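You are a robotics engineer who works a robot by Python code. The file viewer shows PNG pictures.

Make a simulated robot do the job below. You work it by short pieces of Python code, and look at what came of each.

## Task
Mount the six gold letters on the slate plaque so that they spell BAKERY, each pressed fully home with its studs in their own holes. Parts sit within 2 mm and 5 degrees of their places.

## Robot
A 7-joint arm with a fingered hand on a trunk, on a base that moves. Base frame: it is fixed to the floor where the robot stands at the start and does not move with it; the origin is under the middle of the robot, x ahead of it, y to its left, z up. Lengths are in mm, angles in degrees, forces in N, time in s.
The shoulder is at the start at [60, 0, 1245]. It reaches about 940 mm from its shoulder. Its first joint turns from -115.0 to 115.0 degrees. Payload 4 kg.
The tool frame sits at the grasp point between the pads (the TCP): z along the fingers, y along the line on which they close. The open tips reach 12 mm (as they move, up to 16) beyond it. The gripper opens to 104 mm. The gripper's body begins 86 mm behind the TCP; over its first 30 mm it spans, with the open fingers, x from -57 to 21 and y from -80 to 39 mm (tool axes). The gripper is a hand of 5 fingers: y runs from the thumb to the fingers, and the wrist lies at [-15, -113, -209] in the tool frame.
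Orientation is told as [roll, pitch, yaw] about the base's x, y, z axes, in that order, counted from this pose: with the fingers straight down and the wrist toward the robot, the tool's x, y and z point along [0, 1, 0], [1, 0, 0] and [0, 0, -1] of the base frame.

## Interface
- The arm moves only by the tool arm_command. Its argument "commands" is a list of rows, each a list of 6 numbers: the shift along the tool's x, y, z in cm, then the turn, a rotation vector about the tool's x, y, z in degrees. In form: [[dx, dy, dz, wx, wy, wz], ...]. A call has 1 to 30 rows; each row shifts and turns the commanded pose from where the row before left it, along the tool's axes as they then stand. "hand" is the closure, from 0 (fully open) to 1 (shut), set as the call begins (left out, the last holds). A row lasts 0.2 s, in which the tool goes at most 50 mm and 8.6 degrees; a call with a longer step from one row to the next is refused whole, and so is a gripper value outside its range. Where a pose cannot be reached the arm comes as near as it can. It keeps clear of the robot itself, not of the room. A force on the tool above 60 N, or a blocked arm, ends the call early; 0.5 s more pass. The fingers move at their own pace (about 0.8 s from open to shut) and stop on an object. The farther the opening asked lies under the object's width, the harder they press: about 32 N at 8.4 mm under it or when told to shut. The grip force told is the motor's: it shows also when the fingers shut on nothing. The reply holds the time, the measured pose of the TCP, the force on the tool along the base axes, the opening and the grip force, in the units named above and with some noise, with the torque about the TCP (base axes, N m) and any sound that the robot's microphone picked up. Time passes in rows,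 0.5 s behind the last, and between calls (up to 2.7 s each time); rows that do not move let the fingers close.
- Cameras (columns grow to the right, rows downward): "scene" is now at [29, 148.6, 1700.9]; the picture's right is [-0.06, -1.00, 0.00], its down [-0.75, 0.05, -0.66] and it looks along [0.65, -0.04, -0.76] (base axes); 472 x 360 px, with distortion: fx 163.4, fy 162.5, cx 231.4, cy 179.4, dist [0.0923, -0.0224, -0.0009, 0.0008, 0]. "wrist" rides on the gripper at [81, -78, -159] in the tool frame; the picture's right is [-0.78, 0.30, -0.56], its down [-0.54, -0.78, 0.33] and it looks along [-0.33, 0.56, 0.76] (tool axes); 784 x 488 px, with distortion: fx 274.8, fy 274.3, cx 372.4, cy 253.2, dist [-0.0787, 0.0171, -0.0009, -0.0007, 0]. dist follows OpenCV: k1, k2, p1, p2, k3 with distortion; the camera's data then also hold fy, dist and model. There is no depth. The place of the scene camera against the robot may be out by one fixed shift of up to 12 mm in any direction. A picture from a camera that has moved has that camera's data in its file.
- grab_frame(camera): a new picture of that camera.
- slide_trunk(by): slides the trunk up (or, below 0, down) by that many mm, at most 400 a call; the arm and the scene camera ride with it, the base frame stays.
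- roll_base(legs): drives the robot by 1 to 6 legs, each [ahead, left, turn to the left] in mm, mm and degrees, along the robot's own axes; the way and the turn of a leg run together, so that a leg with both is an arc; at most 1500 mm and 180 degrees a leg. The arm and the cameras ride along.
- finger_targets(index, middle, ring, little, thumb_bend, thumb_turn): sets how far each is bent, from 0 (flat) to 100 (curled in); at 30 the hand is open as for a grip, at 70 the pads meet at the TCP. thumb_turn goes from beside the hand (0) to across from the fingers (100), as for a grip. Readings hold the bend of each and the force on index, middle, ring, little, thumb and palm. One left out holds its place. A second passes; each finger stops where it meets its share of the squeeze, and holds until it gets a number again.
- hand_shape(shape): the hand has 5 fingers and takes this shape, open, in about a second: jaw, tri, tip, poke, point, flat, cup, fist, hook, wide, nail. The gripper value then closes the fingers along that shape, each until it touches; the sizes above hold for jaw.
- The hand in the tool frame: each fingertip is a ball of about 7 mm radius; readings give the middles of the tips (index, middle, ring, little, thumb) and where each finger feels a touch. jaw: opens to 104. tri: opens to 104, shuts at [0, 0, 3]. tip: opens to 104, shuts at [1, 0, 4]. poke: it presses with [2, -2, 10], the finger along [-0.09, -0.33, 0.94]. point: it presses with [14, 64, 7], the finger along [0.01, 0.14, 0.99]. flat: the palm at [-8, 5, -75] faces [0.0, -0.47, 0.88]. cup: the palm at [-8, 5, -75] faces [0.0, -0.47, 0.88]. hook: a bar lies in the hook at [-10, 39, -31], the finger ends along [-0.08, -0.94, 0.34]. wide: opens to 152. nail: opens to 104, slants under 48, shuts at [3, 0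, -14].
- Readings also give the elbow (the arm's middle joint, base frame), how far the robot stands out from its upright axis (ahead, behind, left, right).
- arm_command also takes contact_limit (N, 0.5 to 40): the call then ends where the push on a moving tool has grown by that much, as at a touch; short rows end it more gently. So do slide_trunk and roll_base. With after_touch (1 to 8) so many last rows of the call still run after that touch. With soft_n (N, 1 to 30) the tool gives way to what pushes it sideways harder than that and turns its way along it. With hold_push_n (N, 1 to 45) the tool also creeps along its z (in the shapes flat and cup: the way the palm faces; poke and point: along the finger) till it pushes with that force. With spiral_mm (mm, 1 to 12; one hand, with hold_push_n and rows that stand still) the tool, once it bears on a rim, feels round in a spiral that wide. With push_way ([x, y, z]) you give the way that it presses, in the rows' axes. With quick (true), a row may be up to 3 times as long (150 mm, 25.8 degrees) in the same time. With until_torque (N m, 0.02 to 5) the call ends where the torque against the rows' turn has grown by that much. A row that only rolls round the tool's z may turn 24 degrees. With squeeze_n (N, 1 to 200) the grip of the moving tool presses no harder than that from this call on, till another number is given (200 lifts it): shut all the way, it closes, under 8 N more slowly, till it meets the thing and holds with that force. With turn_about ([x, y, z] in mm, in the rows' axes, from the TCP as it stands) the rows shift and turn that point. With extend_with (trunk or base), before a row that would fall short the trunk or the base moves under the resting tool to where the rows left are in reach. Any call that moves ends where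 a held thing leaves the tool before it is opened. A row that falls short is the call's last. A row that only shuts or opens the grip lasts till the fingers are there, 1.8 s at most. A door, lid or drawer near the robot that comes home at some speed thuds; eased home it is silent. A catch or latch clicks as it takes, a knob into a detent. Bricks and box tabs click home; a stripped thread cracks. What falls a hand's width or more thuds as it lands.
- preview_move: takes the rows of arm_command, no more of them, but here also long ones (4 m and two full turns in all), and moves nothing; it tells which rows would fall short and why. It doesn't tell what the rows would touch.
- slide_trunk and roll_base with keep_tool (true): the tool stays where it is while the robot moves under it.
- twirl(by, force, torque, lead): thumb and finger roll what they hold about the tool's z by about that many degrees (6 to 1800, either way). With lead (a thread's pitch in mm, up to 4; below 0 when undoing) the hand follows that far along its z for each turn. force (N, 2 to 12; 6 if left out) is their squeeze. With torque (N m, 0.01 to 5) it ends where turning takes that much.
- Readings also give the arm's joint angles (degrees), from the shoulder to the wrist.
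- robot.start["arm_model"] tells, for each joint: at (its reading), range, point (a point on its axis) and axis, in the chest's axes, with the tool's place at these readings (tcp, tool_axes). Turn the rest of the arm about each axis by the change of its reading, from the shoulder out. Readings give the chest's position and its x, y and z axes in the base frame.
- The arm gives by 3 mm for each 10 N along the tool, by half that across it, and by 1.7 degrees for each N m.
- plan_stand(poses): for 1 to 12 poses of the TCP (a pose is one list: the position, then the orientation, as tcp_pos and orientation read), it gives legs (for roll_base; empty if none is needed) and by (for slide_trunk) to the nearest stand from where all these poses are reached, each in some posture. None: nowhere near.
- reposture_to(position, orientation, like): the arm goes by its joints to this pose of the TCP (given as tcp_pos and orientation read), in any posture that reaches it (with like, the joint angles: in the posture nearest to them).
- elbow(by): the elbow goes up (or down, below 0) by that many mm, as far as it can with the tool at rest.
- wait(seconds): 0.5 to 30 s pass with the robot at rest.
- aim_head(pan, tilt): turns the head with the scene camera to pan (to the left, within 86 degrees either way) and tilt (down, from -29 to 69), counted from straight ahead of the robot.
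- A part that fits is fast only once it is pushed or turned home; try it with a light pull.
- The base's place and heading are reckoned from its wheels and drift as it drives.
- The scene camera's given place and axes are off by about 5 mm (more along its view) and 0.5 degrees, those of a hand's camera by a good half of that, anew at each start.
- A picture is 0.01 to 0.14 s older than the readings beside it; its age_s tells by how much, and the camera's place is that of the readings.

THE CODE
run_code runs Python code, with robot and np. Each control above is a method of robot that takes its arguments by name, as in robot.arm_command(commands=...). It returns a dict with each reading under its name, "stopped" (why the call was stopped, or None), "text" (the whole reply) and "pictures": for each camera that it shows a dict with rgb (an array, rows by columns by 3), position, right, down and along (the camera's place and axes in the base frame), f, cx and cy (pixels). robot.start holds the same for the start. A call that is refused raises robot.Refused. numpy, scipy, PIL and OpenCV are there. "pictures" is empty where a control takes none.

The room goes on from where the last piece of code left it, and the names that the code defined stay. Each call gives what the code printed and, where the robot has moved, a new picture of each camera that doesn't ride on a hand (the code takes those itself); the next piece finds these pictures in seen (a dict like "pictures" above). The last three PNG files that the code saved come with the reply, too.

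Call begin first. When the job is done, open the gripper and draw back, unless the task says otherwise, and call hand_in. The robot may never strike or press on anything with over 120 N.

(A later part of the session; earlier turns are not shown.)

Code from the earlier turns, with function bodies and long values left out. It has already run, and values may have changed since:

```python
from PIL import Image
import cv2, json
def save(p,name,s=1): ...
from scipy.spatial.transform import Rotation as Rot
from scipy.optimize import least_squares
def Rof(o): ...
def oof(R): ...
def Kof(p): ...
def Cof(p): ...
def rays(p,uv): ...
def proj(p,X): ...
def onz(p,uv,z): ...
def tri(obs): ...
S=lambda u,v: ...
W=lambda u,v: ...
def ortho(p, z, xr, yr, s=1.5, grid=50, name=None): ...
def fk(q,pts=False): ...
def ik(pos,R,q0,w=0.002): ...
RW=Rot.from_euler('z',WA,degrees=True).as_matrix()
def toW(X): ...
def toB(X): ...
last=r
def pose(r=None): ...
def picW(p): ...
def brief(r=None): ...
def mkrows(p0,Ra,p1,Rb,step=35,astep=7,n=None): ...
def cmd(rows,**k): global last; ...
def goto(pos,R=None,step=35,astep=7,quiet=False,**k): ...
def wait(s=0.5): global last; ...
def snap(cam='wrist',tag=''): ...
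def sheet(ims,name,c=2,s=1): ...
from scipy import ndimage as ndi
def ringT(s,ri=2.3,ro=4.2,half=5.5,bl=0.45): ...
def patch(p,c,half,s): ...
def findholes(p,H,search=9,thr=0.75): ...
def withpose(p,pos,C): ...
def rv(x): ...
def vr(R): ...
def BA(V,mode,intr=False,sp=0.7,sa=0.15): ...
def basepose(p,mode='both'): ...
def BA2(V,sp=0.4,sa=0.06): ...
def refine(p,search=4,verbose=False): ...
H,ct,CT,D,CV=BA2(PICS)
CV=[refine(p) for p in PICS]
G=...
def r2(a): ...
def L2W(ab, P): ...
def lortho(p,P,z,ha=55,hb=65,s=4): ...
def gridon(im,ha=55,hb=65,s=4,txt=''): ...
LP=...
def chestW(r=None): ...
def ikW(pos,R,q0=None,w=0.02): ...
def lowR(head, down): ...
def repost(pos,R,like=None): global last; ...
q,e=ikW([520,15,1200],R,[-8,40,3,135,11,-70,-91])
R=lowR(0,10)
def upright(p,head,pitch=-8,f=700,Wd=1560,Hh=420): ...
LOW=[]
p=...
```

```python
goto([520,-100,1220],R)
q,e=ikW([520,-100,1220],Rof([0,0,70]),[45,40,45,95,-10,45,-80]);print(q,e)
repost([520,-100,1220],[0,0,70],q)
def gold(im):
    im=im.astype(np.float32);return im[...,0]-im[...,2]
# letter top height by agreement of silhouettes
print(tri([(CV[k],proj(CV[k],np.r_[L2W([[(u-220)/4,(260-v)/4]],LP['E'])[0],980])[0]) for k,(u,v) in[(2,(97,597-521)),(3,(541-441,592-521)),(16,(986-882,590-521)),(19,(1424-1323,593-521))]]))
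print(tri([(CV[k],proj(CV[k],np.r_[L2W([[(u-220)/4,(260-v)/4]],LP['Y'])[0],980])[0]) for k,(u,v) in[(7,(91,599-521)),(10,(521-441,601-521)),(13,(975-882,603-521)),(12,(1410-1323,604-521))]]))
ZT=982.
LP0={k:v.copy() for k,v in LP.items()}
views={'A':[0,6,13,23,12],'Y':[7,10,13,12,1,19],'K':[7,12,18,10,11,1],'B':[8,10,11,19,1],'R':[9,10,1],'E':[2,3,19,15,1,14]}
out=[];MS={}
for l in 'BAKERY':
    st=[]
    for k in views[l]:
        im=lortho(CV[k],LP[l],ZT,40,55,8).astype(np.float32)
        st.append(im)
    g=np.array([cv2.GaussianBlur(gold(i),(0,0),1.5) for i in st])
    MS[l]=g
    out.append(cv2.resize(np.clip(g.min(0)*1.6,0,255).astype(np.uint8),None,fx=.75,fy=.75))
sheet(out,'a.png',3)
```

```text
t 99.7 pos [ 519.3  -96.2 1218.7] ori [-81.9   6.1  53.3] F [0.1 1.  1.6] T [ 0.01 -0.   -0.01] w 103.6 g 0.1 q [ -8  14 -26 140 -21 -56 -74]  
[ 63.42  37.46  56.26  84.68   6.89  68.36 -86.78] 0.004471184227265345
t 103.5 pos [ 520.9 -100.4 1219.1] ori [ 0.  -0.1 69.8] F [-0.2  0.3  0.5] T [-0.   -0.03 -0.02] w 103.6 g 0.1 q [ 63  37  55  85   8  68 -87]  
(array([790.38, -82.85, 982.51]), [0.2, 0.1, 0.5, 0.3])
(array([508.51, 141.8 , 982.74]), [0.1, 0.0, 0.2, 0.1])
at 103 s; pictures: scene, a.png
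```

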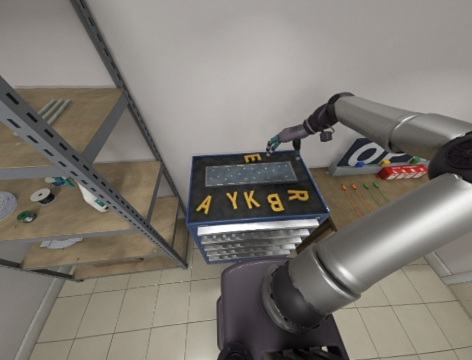

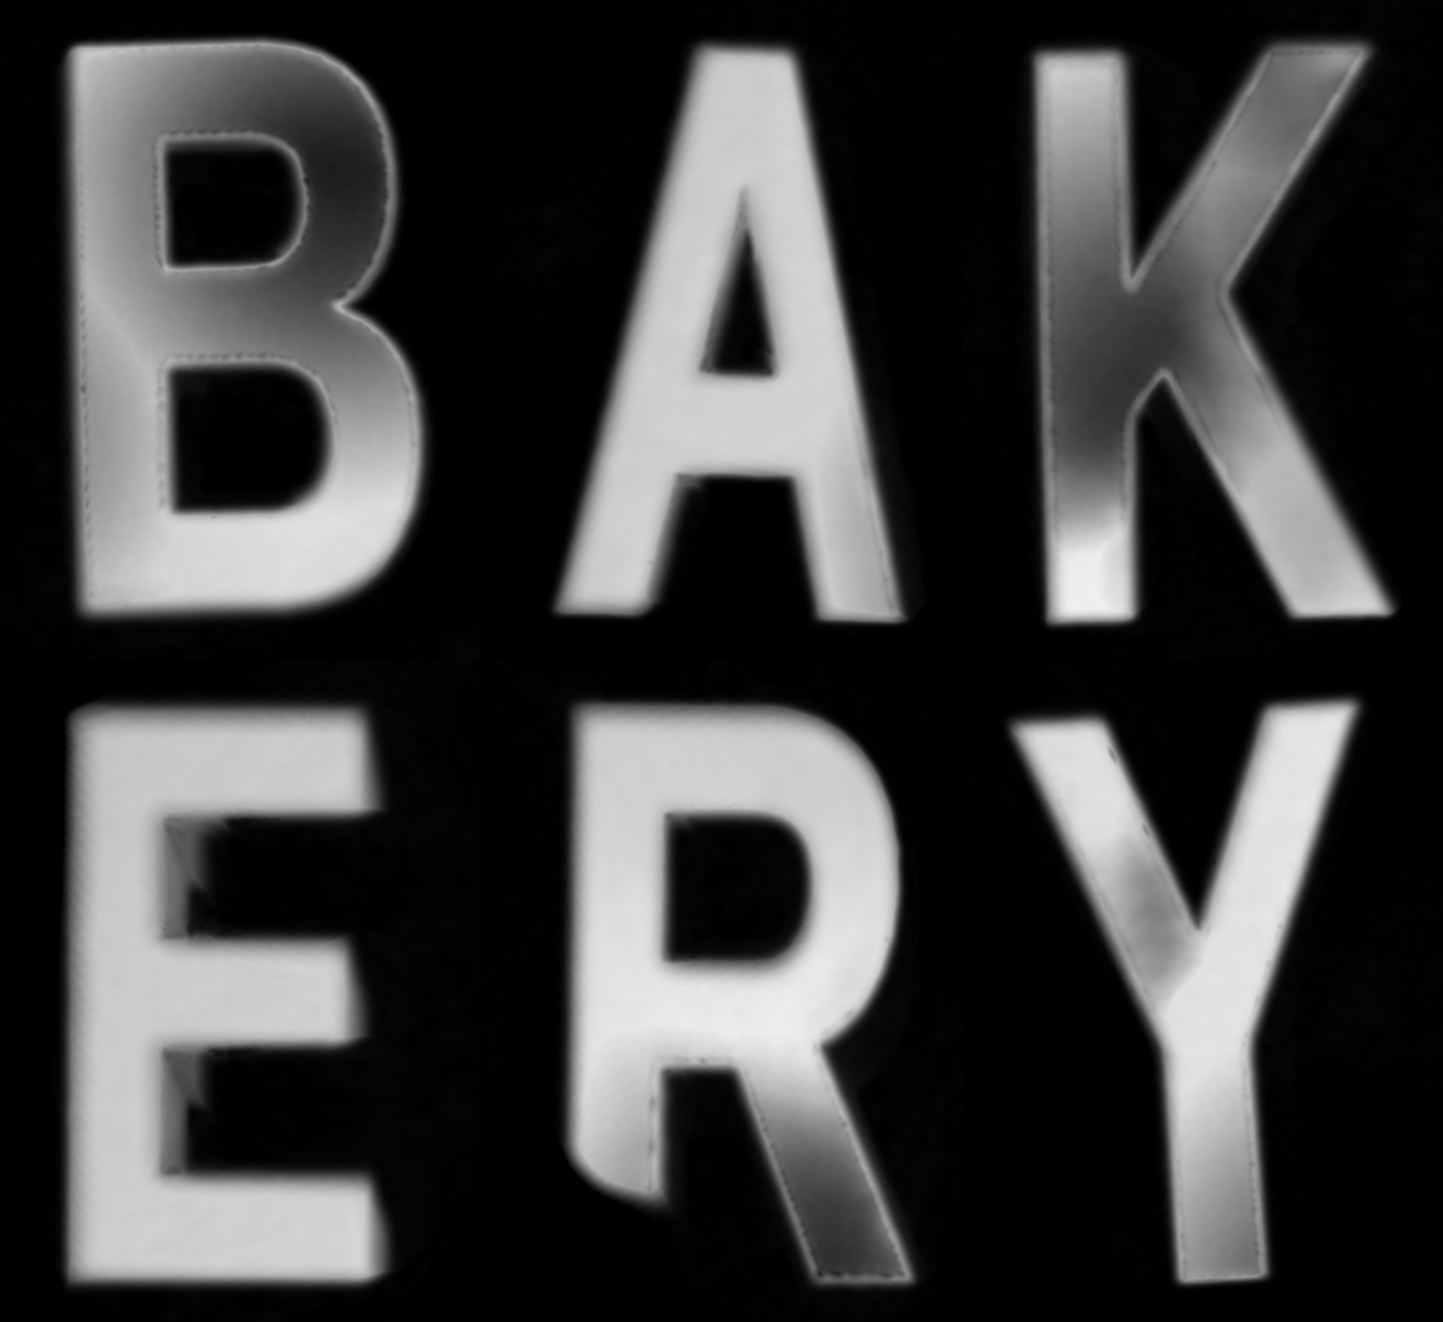

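```python
raw={'B':((0,0),[[(70,46),(260,41),(310,48),(350,70),(380,105),(394,150),(396,190),(390,235),(372,275),(337,304),(375,325),(405,360),(422,410),(423,460),(412,520),(385,570),(340,600),(285,611),(82,614)],[(165,141),(255,138),(280,145),(297,168),(301,205),(294,240),(275,261),(250,265),(167,267)],[(171,366),(265,363),(295,370),(318,395),(327,440),(320,480),(300,505),(268,511),(174,512)]]),
'A':((481,0),[[(698,46),(795,48),(902,621),(820,619),(794,475),(678,473),(646,613),(555,611)],[(744,180),(777,377),(703,374)]]),
'K':((962,0),[[(1037,53),(1125,51),(1130,288),(1267,47),(1370,45),(1228,293),(1393,615),(1291,616),(1166,372),(1131,414),(1136,621),(1049,623)]]),
'E':((0,661),[[(69,708),(364,708),(364,813),(158,813),(158,939),(346,939),(346,1044),(158,1044),(158,1175),(371,1175),(371,1281),(68,1281)]]),
'R':((481,661),[[(573,706),(770,706),(815,713),(855,740),(885,790),(898,850),(897,920),(884,975),(858,1018),(821,1046),(912,1281),(813,1281),(737,1069),(662,1068),(659,1279),(569,1279)],[(665,814),(755,814),(785,822),(805,848),(811,890),(804,930),(783,955),(752,962),(664,962)]]),
'Y':((962,661),[[(1010,722),(1103,717),(1199,932),(1266,707),(1359,702),(1251,1045),(1267,1276),(1180,1281),(1164,1049)]])}
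POLY={}
for l,(o,ps_) in raw.items():
    POLY[l]=[]
    for j,pp in enumerate(ps_):
        v=(np.array(pp,float)-o-[240,330])/6*[1,-1]
        POLY[l].append(v[::-1].copy() if j==0 else v)  # material on the left
def Lframe(P,z):
    Rz=np.eye(3);Rz[:2,:2]=r2(P[2]);return np.array([P[0],P[1],z]),Rz@np.array([[0,1,0],[-1,0,0],[0,0,1.]])
def samples(poly,ds=1.5,margin=1.5):
    I=[];J=[];S_=[];o=0
    for v in poly:
        n=len(v)
        for i in range(n):
            L=np.linalg.norm(v[(i+1)%n]-v[i]);m=min(margin,L*.25)
            for s in np.linspace(m,L-m,max(1,int((L-2*m)/ds)+1)):
                I.append(o+i);J.append(o+(i+1)%n);S_.append(s/L)
        o+=n
    return np.array(I),np.array(J),np.array(S_)
def PN(V,smp):
    I,J,s=smp;P=V[I]*(1-s[:,None])+V[J]*s[:,None];d=V[J]-V[I];d/=np.linalg.norm(d,axis=1)[:,None]
    return P,np.c_[d[:,1],-d[:,0]]
def maskof(poly,s=5):
    m=np.zeros((140*s,140*s),np.uint8)
    cv2.fillPoly(m,[np.round((v+70)*s*16).astype(np.int32) for v in poly],1,shift=4);return m
def inside(m,ab,s=5):
    ij=np.clip(np.round((ab+70)*s).astype(int),0,140*s-1);return m[ij[...,1],ij[...,0]]>0
TH=12.
def measure(p,poly,smp,t,R,search=3,th=None):
    th=th or TH
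    V=np.vstack(poly);P,N=PN(V,smp);m=maskof(poly)
    cl=(p['position']-t)@R
    dv=cl[:2]-P; sv=(dv*N).sum(1)/cl[2]   # >0: side visible
    if '_f' not in p:
        im=p['rgb'].astype(np.float32);p['_f']=(im[...,0]*.5+im[...,1]*.5,im[...,0]-im[...,2])
    Y,Gd=p['_f'];out=[]
    for lev in(0,1):
        c=-th*lev;X=np.c_[P,np.full(len(P),c)]@R.T+t
        uv=proj(p,X);tg=proj(p,X+np.c_[-N[:,1],N[:,0],0*N[:,0]]@R.T*.3)-uv;nn=proj(p,X+np.c_[N,0*N[:,0]]@R.T*.3)-uv
        tg/=np.linalg.norm(tg,axis=1)[:,None];n2=np.c_[tg[:,1],-tg[:,0]];sc=(n2*nn).sum(1);n2*=np.sign(sc)[:,None];sc=np.abs(sc)/.3
        ok=(uv[:,0]>8)&(uv[:,0]<p['rgb'].shape[1]-8)&(uv[:,1]>8)&(uv[:,1]<p['rgb'].shape[0]-8)
        cc=(X-p['position'])@Cof(p);ok&=cc[:,2]>.4*np.linalg.norm(cc,axis=1)
        ok&=(sv*th*sc<0.15) if lev==0 else (sv*th*sc>3.0)
        # the ray just outside the edge must miss the letter
        Q=P+N*(2.5/sc)[:,None]
        for cz in np.linspace(-th,0,7):
            ok&=~inside(m,Q+(cl[:2]-Q)*(cz-c)/(cl[2]-c))
        g=np.arange(-search-2.5,search+2.51,.25)
        pts=uv[:,None,:]+g[None,:,None]*n2[:,None,:]
        def smp_(A): return sum(ndi.map_coordinates(A,[pts[...,1]+k*tg[:,None,1],pts[...,0]+k*tg[:,None,0]],order=1,mode='nearest') for k in(-.7,0,.7))/3
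        y=smp_(Y);gd=smp_(Gd)
        sig=y if lev==0 else gd
        d=-ndi.gaussian_filter1d(sig,2.5,axis=1,order=1)*4
        k=d[:,10:-10].argmax(1)+10;r_=np.arange(len(P))
        a,b,c_=d[r_,k-1],d[r_,k],d[r_,k+1]
        off=g[k]+.25*np.clip(.5*(a-c_)/np.minimum(a-2*b+c_,-1e-6),-1,1)
        ok&=(b>=a)&(b>=c_)&(b>8)&((gd[r_,k-8]>35)|(y[r_,k-8]>235))&(gd[r_,k+9]<25)
        idx=np.where(ok)[0]
        out.append((idx,np.full(len(idx),lev),(uv+off[:,None]*n2)[idx],n2[idx]))
    return [np.concatenate(z) for z in zip(*out)]
def eres(p,M,P,t,R,th,bias):
    idx,lev,uv,n2=M
    if len(idx)==0:return np.zeros(0)
    X=np.c_[P[idx],-th*lev]@R.T+t
    return ((uv-proj(p,X))*n2).sum(1)-np.where(lev==0,bias[0],bias[1])
LT={}
for l in 'BAKERY':
    poly=[v.copy() for v in POLY[l]];z=982.6;th=12.;bias=np.zeros(2)
    for it in range(3):
        smp=samples(poly);V0=np.vstack(poly);t,R=Lframe(LP[l],z)
        Ms=[measure(p,poly,smp,t,R,search=2.5 if it==0 else 1.5,th=th) for p in CV]
        use=[k for k in range(len(CV)) if len(Ms[k][0])>30]
        def f(x):
            V=V0+x[4:].reshape(-1,2);P,N=PN(V,smp);t,R=Lframe(LP[l],x[0])
            return np.r_[np.concatenate([eres(CV[k],Ms[k],P,t,R,x[1],x[2:4]) for k in use])/.2,x[4:]/.3,x[2:4]/.1]
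        s=least_squares(f,np.r_[z,th,bias,np.zeros(V0.size)],loss='cauchy',f_scale=1.5,max_nfev=15)
        z,th,bias=s.x[0],s.x[1],s.x[2:4];V=V0+s.x[4:].reshape(-1,2);poly=np.split(V,np.cumsum([len(v) for v in poly])[:-1])
    print(l,'z',z.round(2),'th',th.round(2),'bias',bias,'n',len(s.fun),len(use),'mad',np.median(np.abs(s.fun))*.2)
    LT[l]=(poly,z,th)
```

```text
B z 982.15 th 13.12 bias [ 0.1  -0.19] n 1838 13 mad 0.11199016366503317
A z 982.19 th 11.51 bias [0.15 0.22] n 1027 7 mad 0.0947961035296625
K z 982.1 th 12.53 bias [ 0.02 -0.08] n 2469 17 mad 0.1266764385506845
E z 981.97 th 12.56 bias [ 0.21 -0.25] n 3603 22 mad 0.0775549841431662
R z 981.84 th 11.47 bias [0.32 0.49] n 1729 14 mad 0.10021295225734705
Y z 982.16 th 12.35 bias [ 0.06 -0.05] n 1780 14 mad 0.10736652150474493
at 103 s; pictures: none, as the robot has not moved
```

```python
MOD={};ZT=982.1
STUD={l:G[3*i:3*i+3]-[-200+80*i,0] for i,l in enumerate('BAKERY')}
for l in 'BAKERY':
    poly=LT[l][0];an=[];w=[]
    for v in poly:
        d=np.roll(v,-1,0)-v;L=np.linalg.norm(d,axis=1);a=(np.degrees(np.arctan2(d[:,1],d[:,0]))+45)%90-45
        for ai,Li in zip(a,L):
            if abs(ai)<4.5 and Li>12: an.append(ai);w.append(Li**3)
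    a0=np.average(an,weights=w)
    if l in'AY':
        v=poly[0];d=np.roll(v,-1,0)-v;L=np.linalg.norm(d,axis=1);a=(np.degrees(np.arctan2(d[:,1],d[:,0]))+45)%90-45
        a0=np.average(a[L>20],weights=L[L>20]**2)
    poly=[v@r2(-a0).T for v in poly];c=(poly[0].max(0)+poly[0].min(0))/2
    poly=[v-c for v in poly];MOD[l]=poly
    LP[l]=np.r_[L2W(c@r2(a0).T,LP0[l])[0],LP0[l][2]+a0]
    print(l,LP[l],np.ptp(poly[0],axis=0));print('  ',poly[0].round(1).tolist())
SM={l:samples(MOD[l]) for l in MOD}
def drawL(im,p,l,t,R,s=1,studs=True,col=(255,0,0),off=(0,0),bottom=False):
    def pp(X): return ((proj(p,np.array(X)@R.T+t)-off+.5)*s-.5)
    for c in((0,-12) if bottom else (0,)):
      for v in MOD[l]:
        vv=np.concatenate([np.linspace(v[i],v[(i+1)%len(v)],8) for i in range(len(v))])
        cv2.polylines(im,[np.round(pp(np.c_[vv,np.full(len(vv),c)])*16).astype(np.int32)],True,col,1,cv2.LINE_AA,4)
    if studs:
        for a in STUD[l]:
            u=np.round(pp([[*a,-12],[*a,-22]])*16).astype(int);cv2.line(im,tuple(map(int,u[0])),tuple(map(int,u[1])),(0,255,0),1,cv2.LINE_AA,4)
ims=[]
for p in LOW:
    q=upright(p,0,-10,Hh=330);im=q['rgb'].copy()
    for l in 'BAKRY': drawL(im,q,l,*Lframe(LP[l],ZT))
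    ims.append(im)
sheet(ims,'a.png',1)
```

```text
B [435.86 -96.05 185.32] [56.28 94.45]
   [[-28.1, -47.2], [6.3, -47.2], [14.5, -45.5], [21.4, -40.9], [26.2, -33.0], [28.1, -23.7], [28.0, -14.6], [25.8, -6.8], [21.6, -1.1], [15.2, 2.5], [21.0, 7.8], [23.3, 14.3], [24.7, 21.7], [24.4, 28.6], [22.5, 35.9], [18.0, 42.0], [11.9, 45.7], [3.5, 47.2], [-28.1, 47.2]]
A [458.19 246.51 -24.66] [57.04 94.24]
   [[-28.5, -47.1], [-15.3, -47.0], [-10.0, -23.5], [10.1, -23.3], [15.1, -47.0], [28.5, -47.1], [7.7, 47.0], [-7.7, 47.1]]
K [464.43  14.74   9.28] [57.09 94.95]
   [[-28.5, -47.5], [-14.7, -47.5], [-14.6, -13.1], [-8.5, -5.6], [12.3, -47.5], [28.5, -47.5], [1.1, 6.9], [26.9, 47.5], [10.7, 47.4], [-14.4, 7.9], [-14.6, 47.2], [-28.5, 47.2]]
E [760.15 -38.76 -83.41] [50.   94.67]
   [[-25.0, -47.3], [25.0, -47.3], [24.8, -30.6], [-10.9, -30.3], [-10.8, -8.2], [20.5, -7.7], [20.4, 8.8], [-11.0, 9.2], [-10.9, 29.9], [23.1, 30.7], [22.7, 47.3], [-24.9, 47.3]]
R [ 466.22 -224.    -97.86] [56.39 94.22]
   [[-28.2, -47.1], [-14.7, -47.0], [-14.5, -11.8], [-1.0, -11.5], [13.0, -46.9], [28.2, -46.9], [12.1, -8.7], [18.8, -2.5], [22.4, 3.8], [24.7, 12.9], [24.9, 24.5], [22.5, 34.6], [17.5, 41.9], [10.8, 46.0], [4.2, 47.1], [-28.2, 47.0]]
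Y [464.91 107.87   6.84] [57.26 94.69]
   [[-6.9, -8.6], [-6.9, -47.3], [7.0, -47.3], [7.0, -8.2], [28.6, 47.2], [14.0, 47.3], [-0.1, 9.3], [-13.9, 47.3], [-28.6, 47.3]]
at 103 s; pictures: a.png
```

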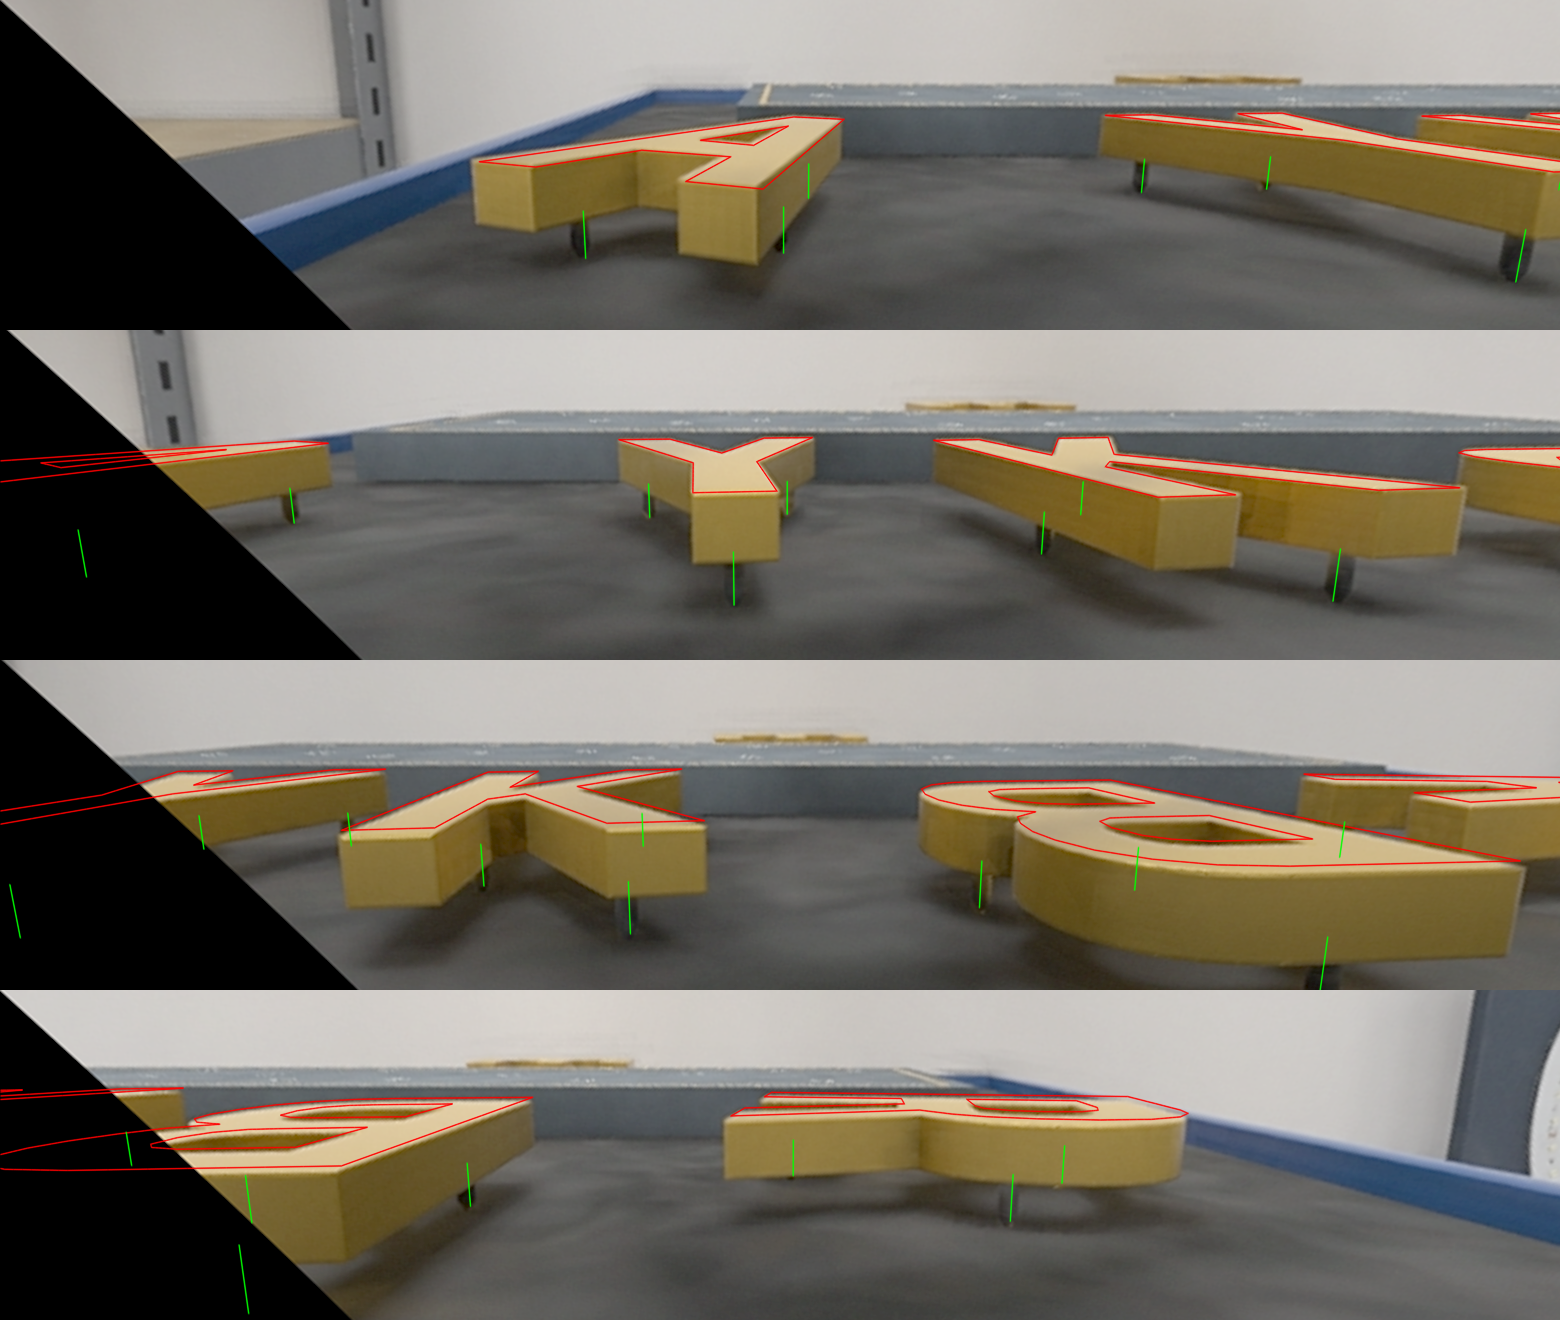

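```python
Z6=[0,0,0,0,0,0]
def shape(s):
    global last
    last=robot.hand_shape(shape=s);return last
def hand(h,n=4,**k): return cmd([Z6]*n,hand=float(h),**k)
TIPS={};ims=[]
for sh in('jaw','tri','tip'):
    shape(sh);TIPS[sh]=[]
    for h in(0,.15,.3,.45,.6,.75,.9):
        r=hand(h);TIPS[sh].append((h,r['width'],np.array(r['fingertips'])));print(sh,h,r['width'],r['bend'],r['fingertips'])
        if h in(.6,): ims.append(snap()['rgb'])
    hand(0)
shape('poke');print(last['fingertips'],last['bend']);ims.append(snap()['rgb'])
shape('tri');brief()
sheet(ims,'a.png')
```

```text
jaw 0 103.6 [30.0, 30.0, 30.0, 30.0, 30.0, 97.0] [[6.4, 57.9, 2.3], [-11.3, 58.9, 3.9], [-28.0, 58.5, -0.6], [-42.9, 57.2, -18.9], [0.2, -58.7, 1.9]]
jaw 0.15 87.5 [36.0, 36.0, 36.0, 36.0, 37.0, 98.0] [[6.1, 50.4, 3.9], [-10.9, 51.1, 4.0], [-27.1, 51.5, 0.8], [-43.1, 51.6, -15.9], [-0.1, -51.5, 3.0]]
jaw 0.3 72.6 [42.0, 42.0, 42.0, 42.0, 43.0, 99.0] [[6.6, 43.4, 3.5], [-10.5, 44.3, 3.8], [-26.6, 44.5, -0.2], [-42.6, 45.2, -13.5], [-0.2, -44.5, 2.9]]
jaw 0.45 57.2 [48.0, 48.0, 48.0, 48.0, 48.0, 100.0] [[6.0, 34.2, 3.8], [-10.6, 36.2, 3.7], [-26.5, 37.3, -0.2], [-41.7, 38.1, -11.6], [-0.3, -36.9, 3.5]]
jaw 0.6 42.4 [54.0, 54.0, 54.0, 54.0, 53.0, 100.0] [[6.5, 28.0, 4.0], [-10.8, 28.0, 4.3], [-27.3, 28.0, 0.3], [-43.2, 30.9, -11.9], [0.5, -29.3, 3.1]]
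jaw 0.75 25.8 [60.0, 60.0, 60.0, 60.0, 60.0, 100.0] [[5.8, 20.2, 4.3], [-11.0, 20.5, 4.5], [-27.2, 20.5, -0.3], [-42.6, 23.1, -11.8], [0.4, -19.8, 3.3]]
jaw 0.9 10.0 [66.0, 66.0, 66.0, 66.0, 66.0, 100.0] [[5.3, 12.5, 4.4], [-11.6, 12.1, 4.7], [-27.6, 12.1, -0.4], [-42.7, 15.3, -12.5], [0.2, -13.4, 3.5]]
tri 0 102.5 [30.0, 30.0, 95.0, 96.0, 30.0, 97.0] [[9.4, 59.2, 3.7], [-8.8, 59.3, 4.0], [-25.1, -7.0, -55.8], [-36.1, -8.2, -61.3], [-0.6, -60.4, 1.7]]
tri 0.15 89.1 [36.0, 36.0, 95.0, 96.0, 36.0, 98.0] [[9.3, 51.3, 4.3], [-9.0, 51.2, 4.0], [-25.1, -7.0, -55.8], [-37.0, -7.8, -61.8], [0.5, -51.4, 2.6]]
tri 0.3 75.2 [42.0, 42.0, 95.0, 96.0, 41.0, 99.0] [[8.9, 43.3, 3.5], [-8.7, 42.7, 3.5], [-25.1, -7.0, -55.8], [-36.6, -8.1, -60.3], [0.2, -44.5, 2.7]]
tri 0.45 56.0 [48.0, 48.0, 95.0, 96.0, 50.0, 100.0] [[8.3, 36.2, 4.1], [-9.2, 34.6, 3.7], [-25.1, -7.0, -55.8], [-36.5, -8.1, -62.2], [-0.7, -35.6, 3.0]]
tri 0.6 39.5 [54.0, 54.0, 95.0, 96.0, 55.0, 100.0] [[7.9, 28.1, 3.5], [-9.0, 27.6, 4.2], [-25.1, -7.0, -55.8], [-37.4, -8.2, -60.6], [0.0, -28.1, 3.4]]
tri 0.75 25.7 [60.0, 60.0, 95.0, 96.0, 61.0, 100.0] [[8.0, 20.1, 3.8], [-9.3, 20.1, 4.4], [-25.1, -7.0, -55.8], [-35.2, -8.8, -61.4], [0.3, -20.9, 2.6]]
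tri 0.9 7.9 [66.0, 66.0, 95.0, 96.0, 67.0, 100.0] [[9.0, 11.8, 4.0], [-8.6, 11.9, 4.0], [-25.1, -7.0, -55.8], [-36.7, -8.3, -60.8], [-0.3, -12.8, 3.4]]
tip 0 103.5 [30.0, 93.0, 95.0, 96.0, 30.0, 97.0] [[0.0, 58.0, 3.1], [-8.4, -4.4, -46.9], [-25.1, -7.0, -55.8], [-36.7, -8.3, -60.8], [0.0, -60.2, 2.0]]
tip 0.15 87.2 [36.0, 93.0, 95.0, 96.0, 36.0, 98.0] [[0.3, 51.4, 4.3], [-8.4, -4.4, -46.9], [-25.4, -7.1, -56.0], [-35.9, -8.5, -62.2], [0.2, -52.7, 2.8]]
tip 0.3 74.0 [41.0, 93.0, 95.0, 96.0, 42.0, 100.0] [[0.7, 43.9, 3.7], [-8.4, -4.4, -46.9], [-25.4, -7.1, -56.0], [-35.9, -8.5, -62.2], [0.9, -43.9, 3.0]]
tip 0.45 55.1 [48.0, 93.0, 95.0, 96.0, 50.0, 100.0] [[0.2, 35.8, 3.1], [-8.4, -4.4, -46.9], [-25.0, -7.1, -55.0], [-35.9, -8.5, -62.2], [-0.6, -36.1, 2.5]]
tip 0.6 42.2 [54.0, 93.0, 95.0, 96.0, 53.0, 100.0] [[-0.1, 28.1, 4.1], [-8.4, -4.4, -46.9], [-25.0, -7.1, -55.0], [-37.5, -7.0, -62.9], [-0.4, -29.0, 2.7]]
tip 0.75 24.8 [60.0, 93.0, 95.0, 96.0, 60.0, 100.0] [[0.3, 19.8, 3.7], [-8.4, -4.4, -46.9], [-25.0, -7.1, -55.0], [-35.7, -7.7, -61.7], [-0.3, -20.8, 3.2]]
tip 0.9 11.0 [66.0, 93.0, 95.0, 96.0, 66.0, 100.0] [[1.2, 11.0, 4.0], [-8.4, -4.4, -46.9], [-25.0, -7.1, -55.0], [-37.1, -7.9, -62.5], [0.1, -12.3, 3.7]]
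[[2.1, 3.1, 4.4], [-8.8, -3.6, -42.6], [-25.2, -6.1, -52.5], [-38.1, -9.7, -57.2], [10.6, 2.1, -38.7]] [70.0, 90.0, 93.0, 93.0, 100.0, 93.0]
t 145.2 pos [ 520.9 -100.3 1219. ] ori [ 0.   0.  69.8] F [-0.5 -0.  -0.4] T [-0.01 -0.02  0.01] w 92.6 g 0.0 q [ 63  37  55  85   8  68 -87]
at 145 s; pictures: scene, a.png
```

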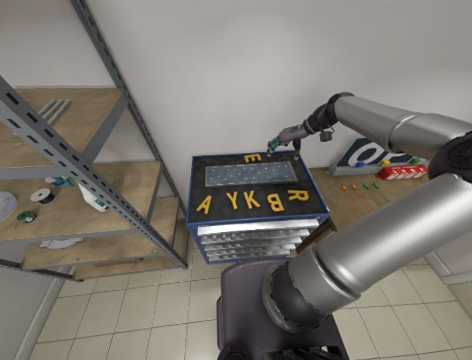

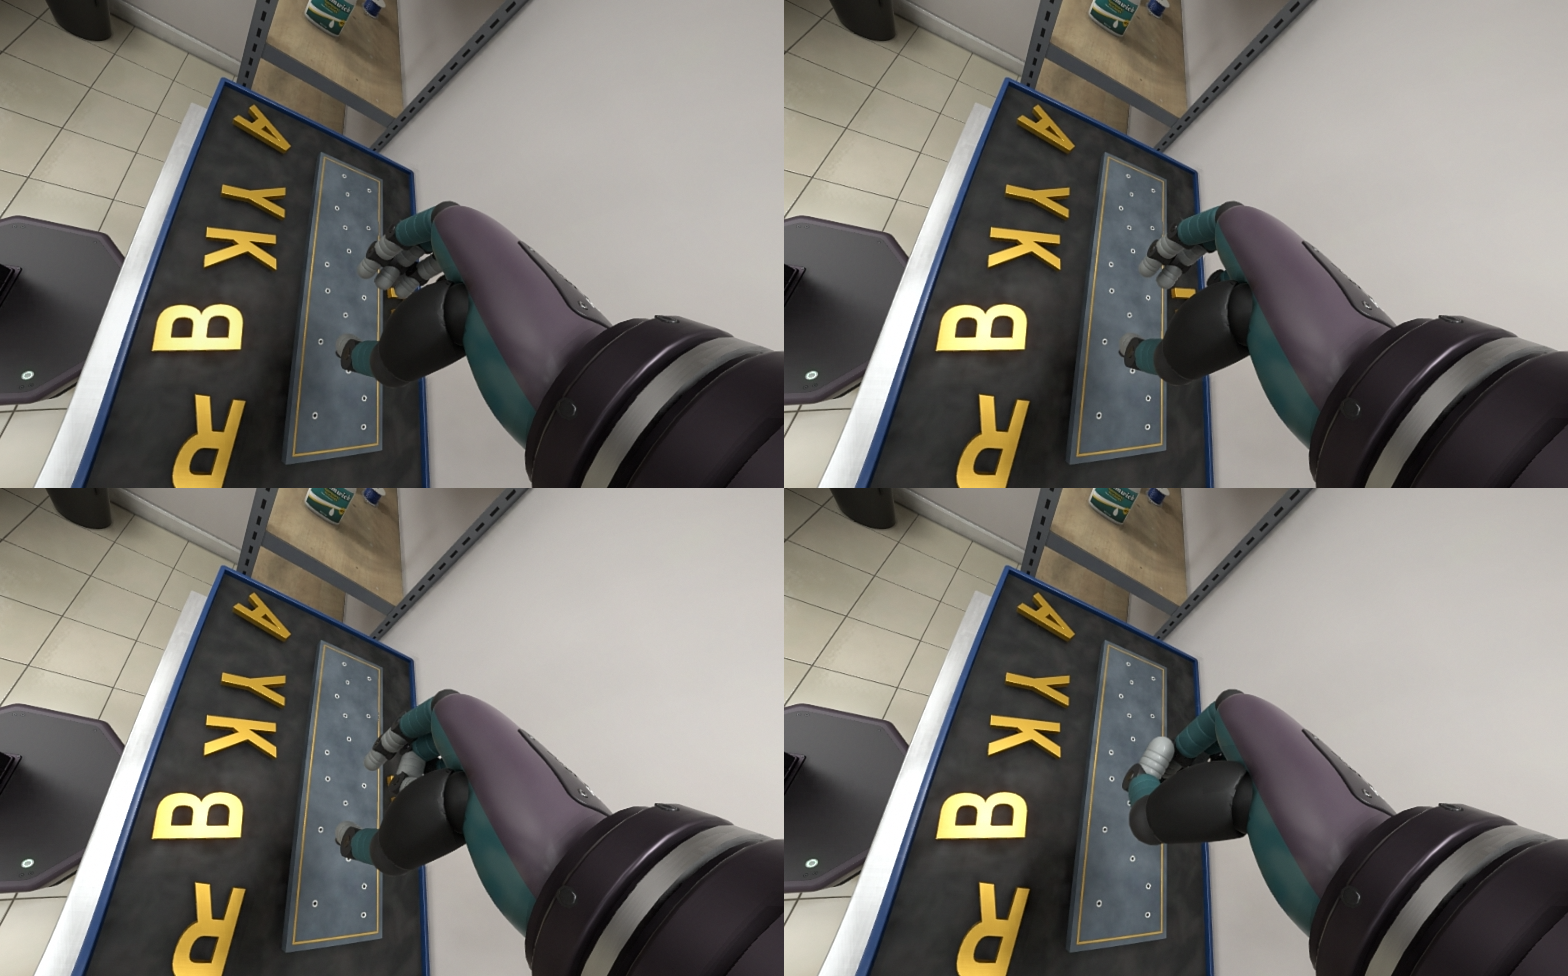

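```python
def fitL(p,l,t,R,searches=(5,3,2,1.5),prior=(5,5,5,5,5,5),verbose=True):
    P,N=PN(np.vstack(MOD[l]),SM[l]);t0,Rz=t.copy(),R.copy();x=np.zeros(6);pr=np.array(prior,float)
    ps_=p if isinstance(p,list) else [p]
    for se in searches:
        Ms=[measure(q,MOD[l],SM[l],t,R,search=se) for q in ps_]
        def f(x): return np.r_[np.concatenate([eres(q,M,P,t0+x[:3],rv(x[3:])@Rz,12.2,(.12,0.)) for q,M in zip(ps_,Ms)])/.2,x/pr]
        s=least_squares(f,x,loss='cauchy',f_scale=max(1.2,se));x=s.x;t=t0+x[:3];R=rv(x[3:])@Rz
    sd=np.sqrt(np.diag(np.linalg.pinv(s.jac.T@s.jac)))
    if verbose: print(l,'fit',t,'tilt/yaw',lori(R),'n',len(s.fun)-6,'mad',(np.median(np.abs(s.fun))*.2).round(2),'sd',sd)
    return t,R
def lori(R): return Rot.from_matrix(R@Lframe([0,0,0],0)[1].T).as_euler('xyz',degrees=True)
def look(n=0.5,verbose=False):
    wait(n);return refine(snap(),verbose=verbose)
def show(p,items,name='w.png',box=(200,130,520,440),s=4,tips=True,holes=True):
    x0,y0,x1,y1=box
    im=cv2.resize(p['rgb'][y0:y1,x0:x1],None,fx=s,fy=s,interpolation=cv2.INTER_CUBIC)
    for l,t,R in items: drawL(im,p,l,t,R,s=s,off=(x0,y0))
    def pt(X,c,r=3):
        for u in (proj(p,X)-(x0,y0)+.5)*s-.5:
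            if abs(u).max()<5000: cv2.circle(im,(int(round(u[0])),int(round(u[1]))),r,c,-1)
    if tips: pt(np.array(last['fingertips'])@p['RT'].T+p['T'],(0,255,255))
    if holes: pt(H,(255,0,255),2)
    if name: Image.fromarray(im).save(name)
    return im
def fine(pos,R,tol=0.8,n=3,**k):
    for i in range(n):
        goto(pos,R,quiet=True,**k)
        if last['stopped'] or np.linalg.norm(pose()[0]-pos)<tol:break
    brief()
def gpose(l,ab,ryaw,P=None,depth=5.5):
    P=LP[l] if P is None else P
    return np.r_[L2W(ab,P)[0],ZT-depth+3.8],Rof([0,0,P[2]+ryaw])
gp,gR=gpose('Y',(0,-19),90)
goto(gp+[0,0,90],gR,hand=0.6)
fine(gp+[0,0,30],gR)
p=look(verbose=True);t,R=fitL(p,'Y',*Lframe(LP['Y'],ZT));print(LP['Y'],p['T'],gp)
show(p,[('Y',t,R)]);
```

```text
t 149.5 pos [ 443.1  103.8 1070.3] ori [ 0.   0.2 96.8] F [0.5 0.1 0.5] T [ 0.   -0.02  0.02] w 41.5 g 0.0 q [ 44  46  56 108   0  45 -94]  
t 151.2 pos [ 446.5  105.7 1010.4] ori [-0.1 -0.4 97.5] F [ 0.1 -0.4 -0.2] T [ 0.    0.01 -0.03] w 41.5 g 0.1 q [ 40  54  51 108  -4  38 -96]  
holes [5, 6] d [ 0.22 -0.06  0.09 -0.   -0.01  0.  ] rms 0.009776705036669416
Y fit [464.91 107.87 982.1 ] tilt/yaw [0.   0.   6.84] n 0 mad 0.0 sd [5. 5. 5. 5. 5. 5.]
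[464.91 107.87   6.84] [ 446.98  105.48 1009.95] [446.05 105.61 980.4 ]
at 152 s; pictures: scene, w.png
```

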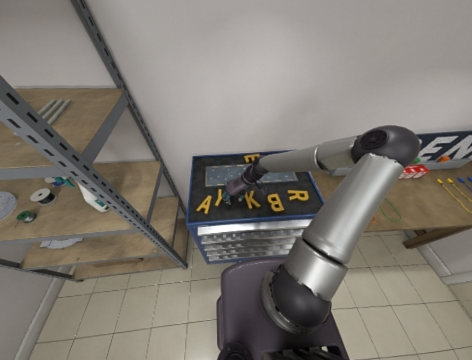

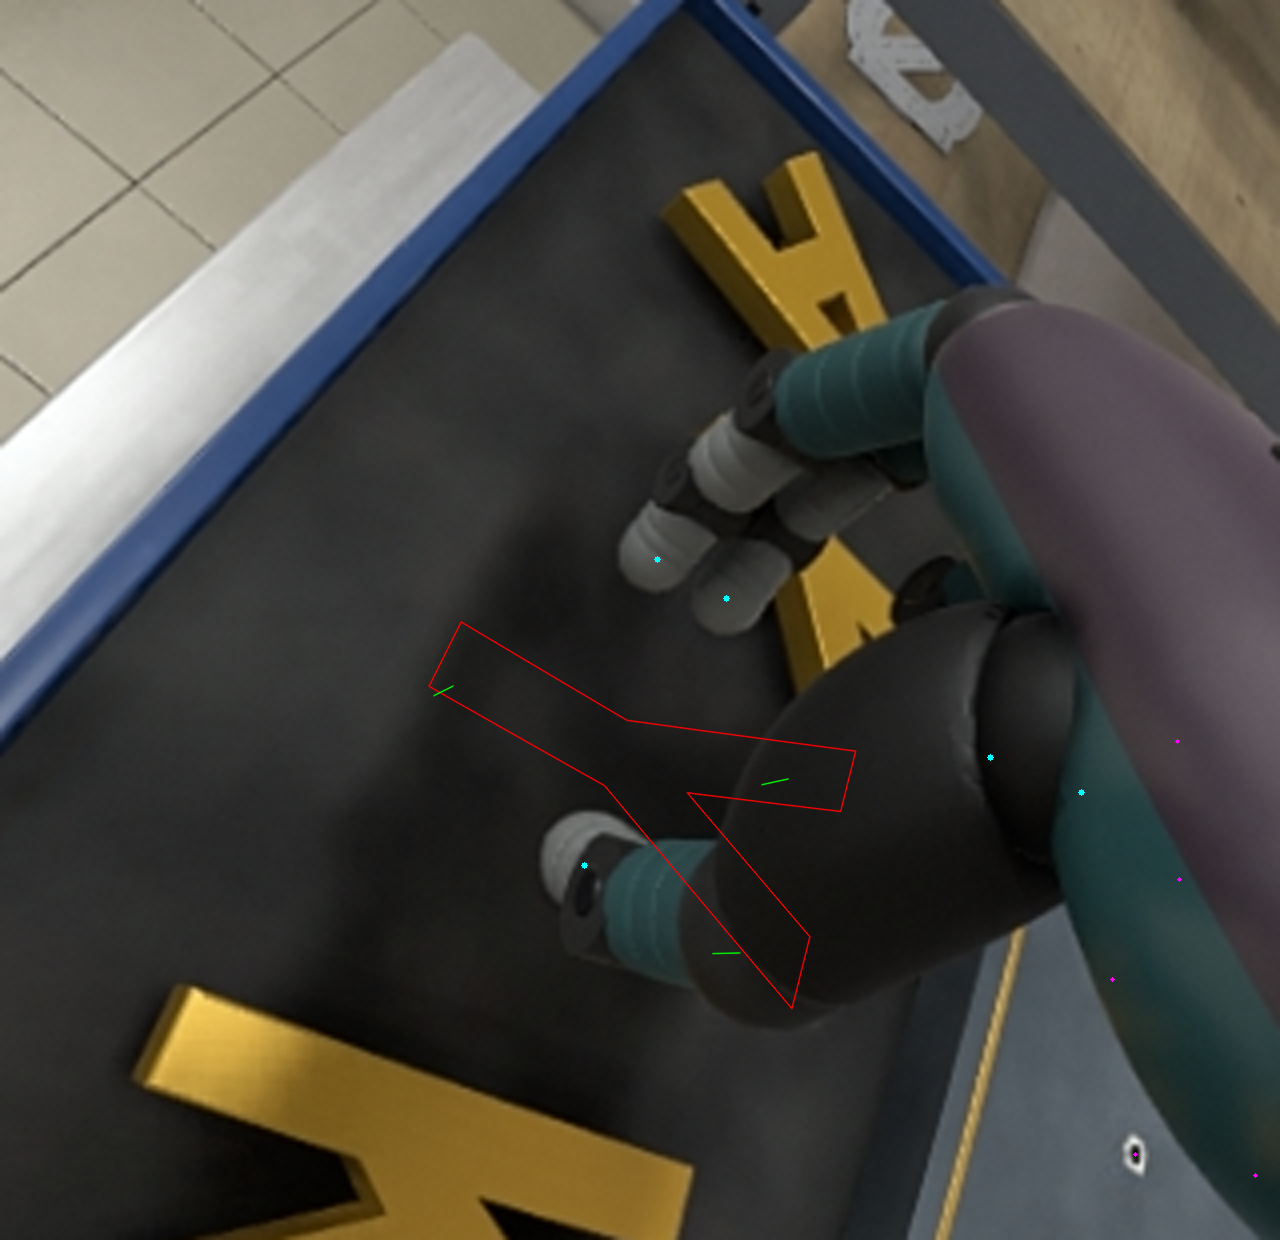

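```python
print(last['text'])
save(p,'w.png',2)
s_=snap('scene');Image.fromarray(s_['rgb'][140:240,180:340]).resize((1440,900),Image.LANCZOS).save('s.png')
```

```text
t: 151.7
tcp_pos: [575.3, 150.1, 1010.3]
orientation: [0.0, -0.5, 117.3]
ft_force: [-0.4, -1.3, -0.6]
mean force: [0.6, -0.09, -0.26]
wrist_torque: [0.0, -0.02, -0.01]
width: 41.5
gripper_force: 0.2
shape: tri
bend: [54.0, 53.0, 95.0, 96.0, 54.0, 100.0]
finger forces: [0.0, 0.0, 0.0, 0.1, 0.0, 0.0]
fingertips: [[7.2, 27.0, 3.9], [-8.9, 27.9, 3.8], [-24.4, -7.4, -54.9], [-35.6, -8.3, -61.6], [0.3, -29.1, 3.0]]
joint angles: [40.5, 53.9, 51.2, 107.8, -3.5, 38.5, -96.2]
elbow: [512.3, -176.3, 1452.5]
trunk travel left (down, up): [-825.0, 165.0]
robot x, y, heading: [191.7, -101.7, 20.3]
stands out: [520.0, 276.0, 276.0, 276.0]
chest position: [195.0, -97.8, 1244.5]
chest axes: [[0.9387, 0.3447, -0.0015], [-0.3447, 0.9387, -0.0002], [0.0014, 0.0007, 1.0]]
head pan, tilt: [-5.0, 52.0]
at 152 s; pictures: w.png, s.png
```

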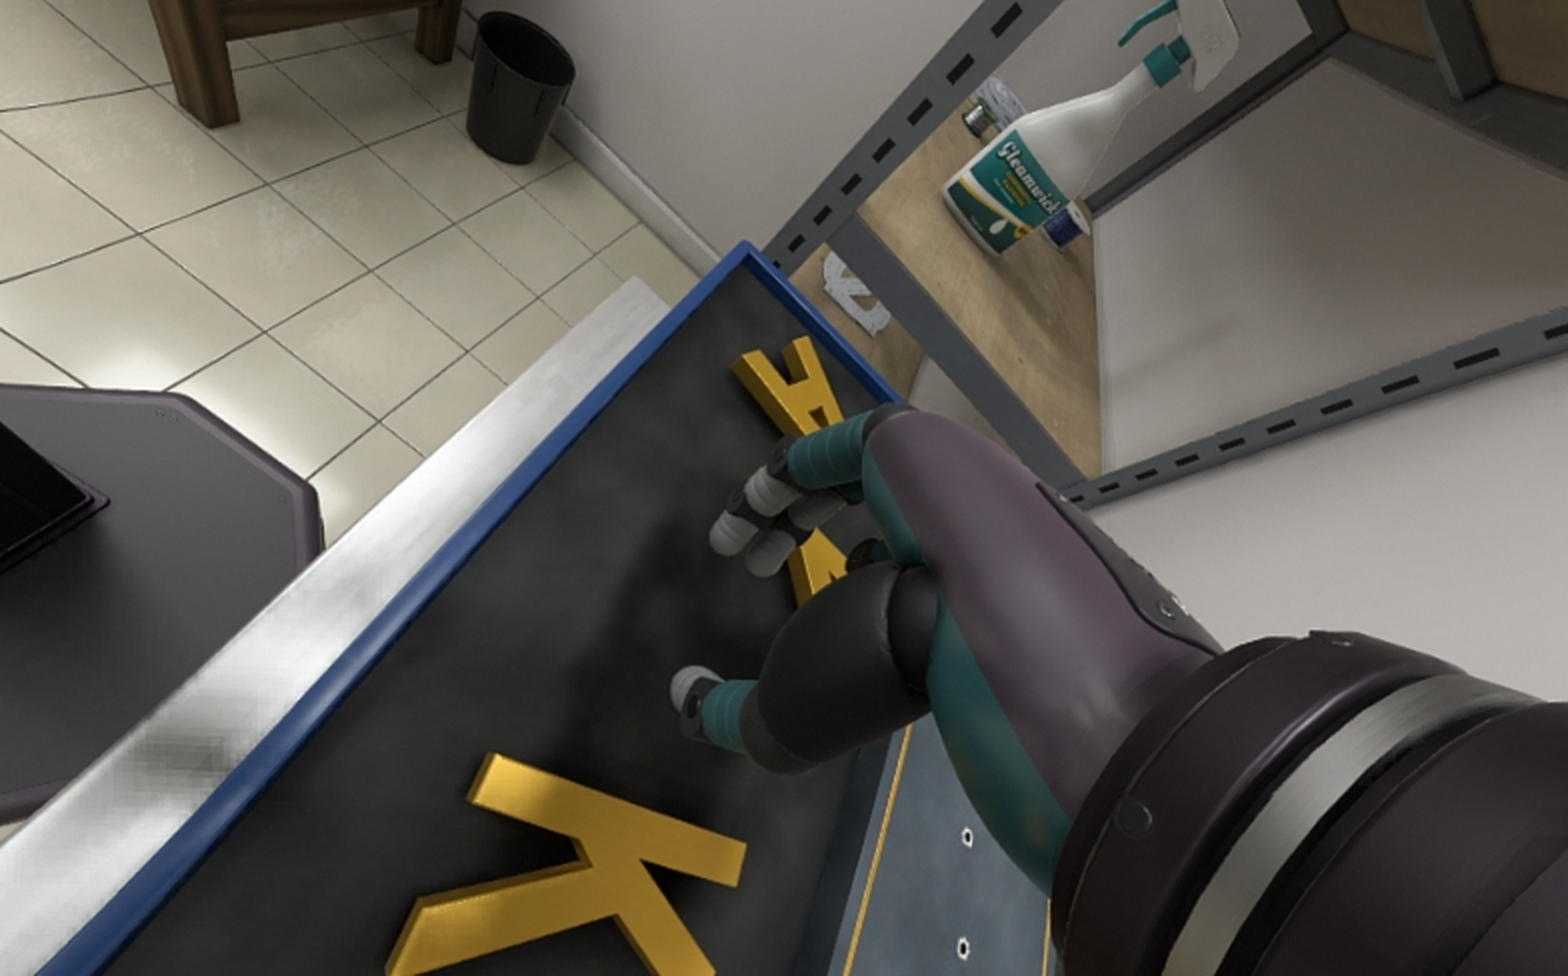

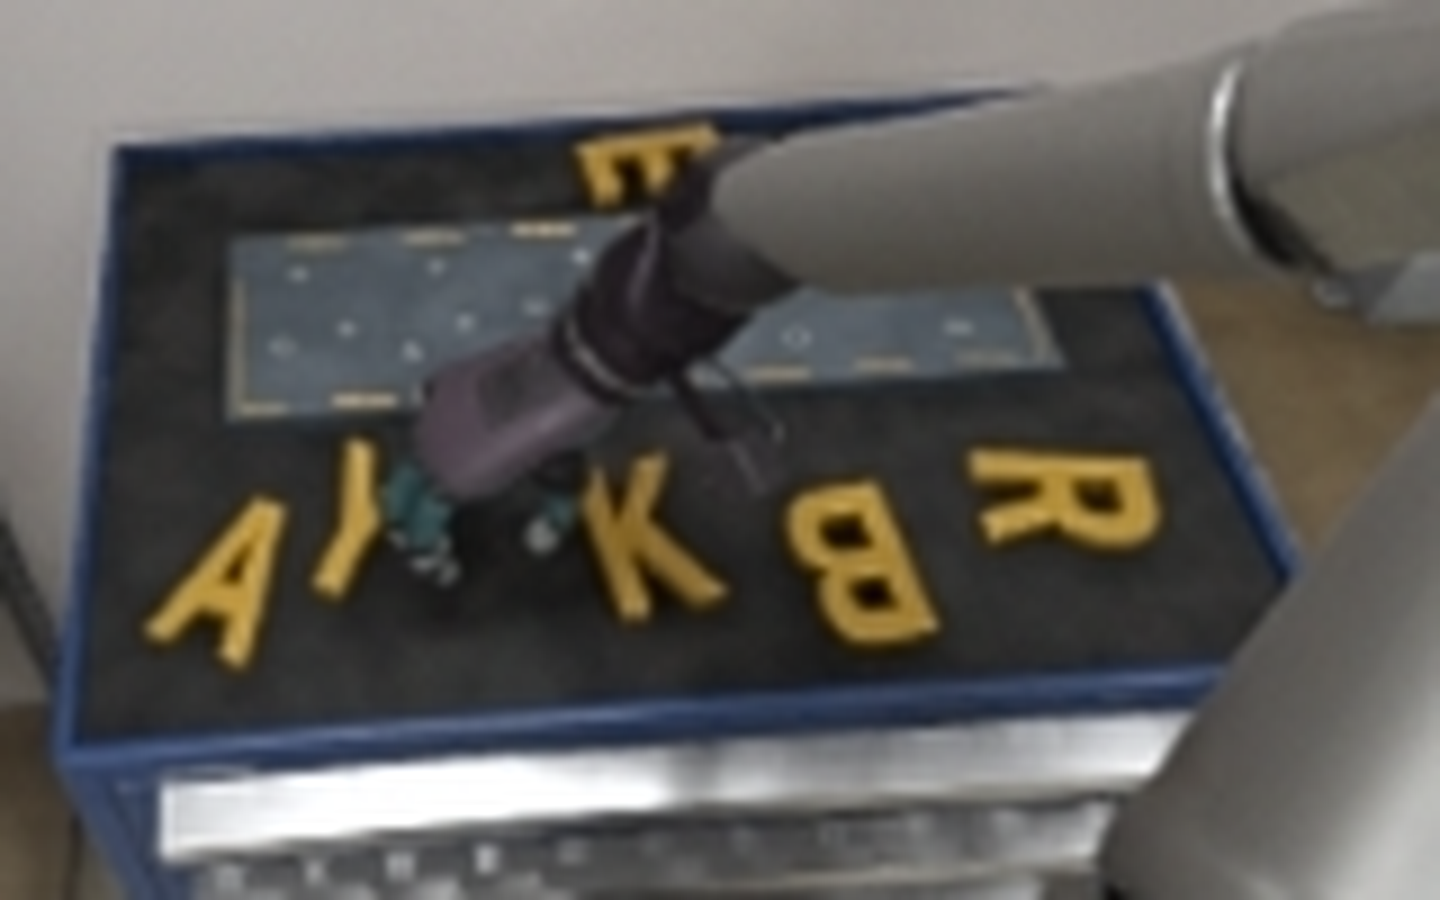

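```python
goto(gp+[0,0,110],gR,step=15)
p1=look(verbose=True)
goto([560,100,1090],[0,0,70],step=20);p2=look(verbose=True)
goto([540,-60,1110],[0,0,60],step=20);p3=look(verbose=True)
ortho(p2,ZT,(350,730),(-50,350),3,name='o.png');sheet([p1['rgb'],p2['rgb'],p3['rgb']],'a.png')
for l in 'AKBRE':
    print(LP[l]);fitL([p1,p2,p3],l,*Lframe(LP[l],ZT))
```

```text
t 153.5 pos [ 448.4  106.1 1090.1] ori [ 0.   0.2 96.9] F [ 1.3  0.5 -0.1] T [ 0.04  0.01 -0.04] w 41.5 g 0.0 q [ 45  44  58 107   1  47 -93]  
holes [3, 5, 6, 8] d [-0.38 -0.5  -0.28  0.01  0.01 -0.02] rms 0.03837939596522268
t 155.7 pos [ 556.8  104.2 1089.7] ori [-0.   0.2 69.8] F [-0.8 -0.1 -0.2] T [ 0.02 -0.01  0.02] w 41.5 g 0.0 q [ 35  46  48  96   4  37 -74]  
holes [1, 4, 5, 7, 8, 9, 10] d [-0.45  0.21 -0.62  0.06 -0.03 -0.1 ] rms 0.07081145793861948
t 158.6 pos [ 540.2  -64.8 1108.9] ori [ 0.1 -0.4 59.8] F [-0.  -0.1 -0.6] T [ 0.01  0.04 -0.03] w 41.5 g 0.1 q [ 57  44  50  95   7  45 -83]  
holes [1, 2, 3, 4, 5, 6, 8, 9, 10, 11, 15, 16, 17] d [ 0.49  0.44 -0.77  0.01 -0.06  0.03] rms 0.05901503738280614
[458.19 246.51 -24.66]
A fit [458.18 247.82 981.03] tilt/yaw [  0.22  -0.24 -24.84] n 473 mad 0.06 sd [0.04 0.07 0.08 0.08 0.11 0.08]
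[464.43  14.74   9.28]
K fit [464.77  14.88 981.25] tilt/yaw [ 0.24 -0.27  9.27] n 518 mad 0.11 sd [0.02 0.01 0.05 0.13 0.07 0.02]
[435.86 -96.05 185.32]
B fit [436.27 -95.95 980.98] tilt/yaw [   0.25   -0.22 -174.6 ] n 154 mad 0.06 sd [0.07 0.04 0.13 0.63 0.47 0.05]
[ 466.22 -224.    -97.86]
R fit [ 465.76 -222.05  986.55] tilt/yaw [ -2.    -1.06 -98.55] n 29 mad 0.05 sd [0.34 0.85 2.96 2.75 0.93 0.31]
[760.15 -38.76 -83.41]
E fit [759.39 -38.73 982.65] tilt/yaw [ -0.15   0.2  -83.08] n 179 mad 0.06 sd [0.14 0.04 0.12 0.14 0.13 0.13]
at 159 s; pictures: scene, o.png, a.png
```

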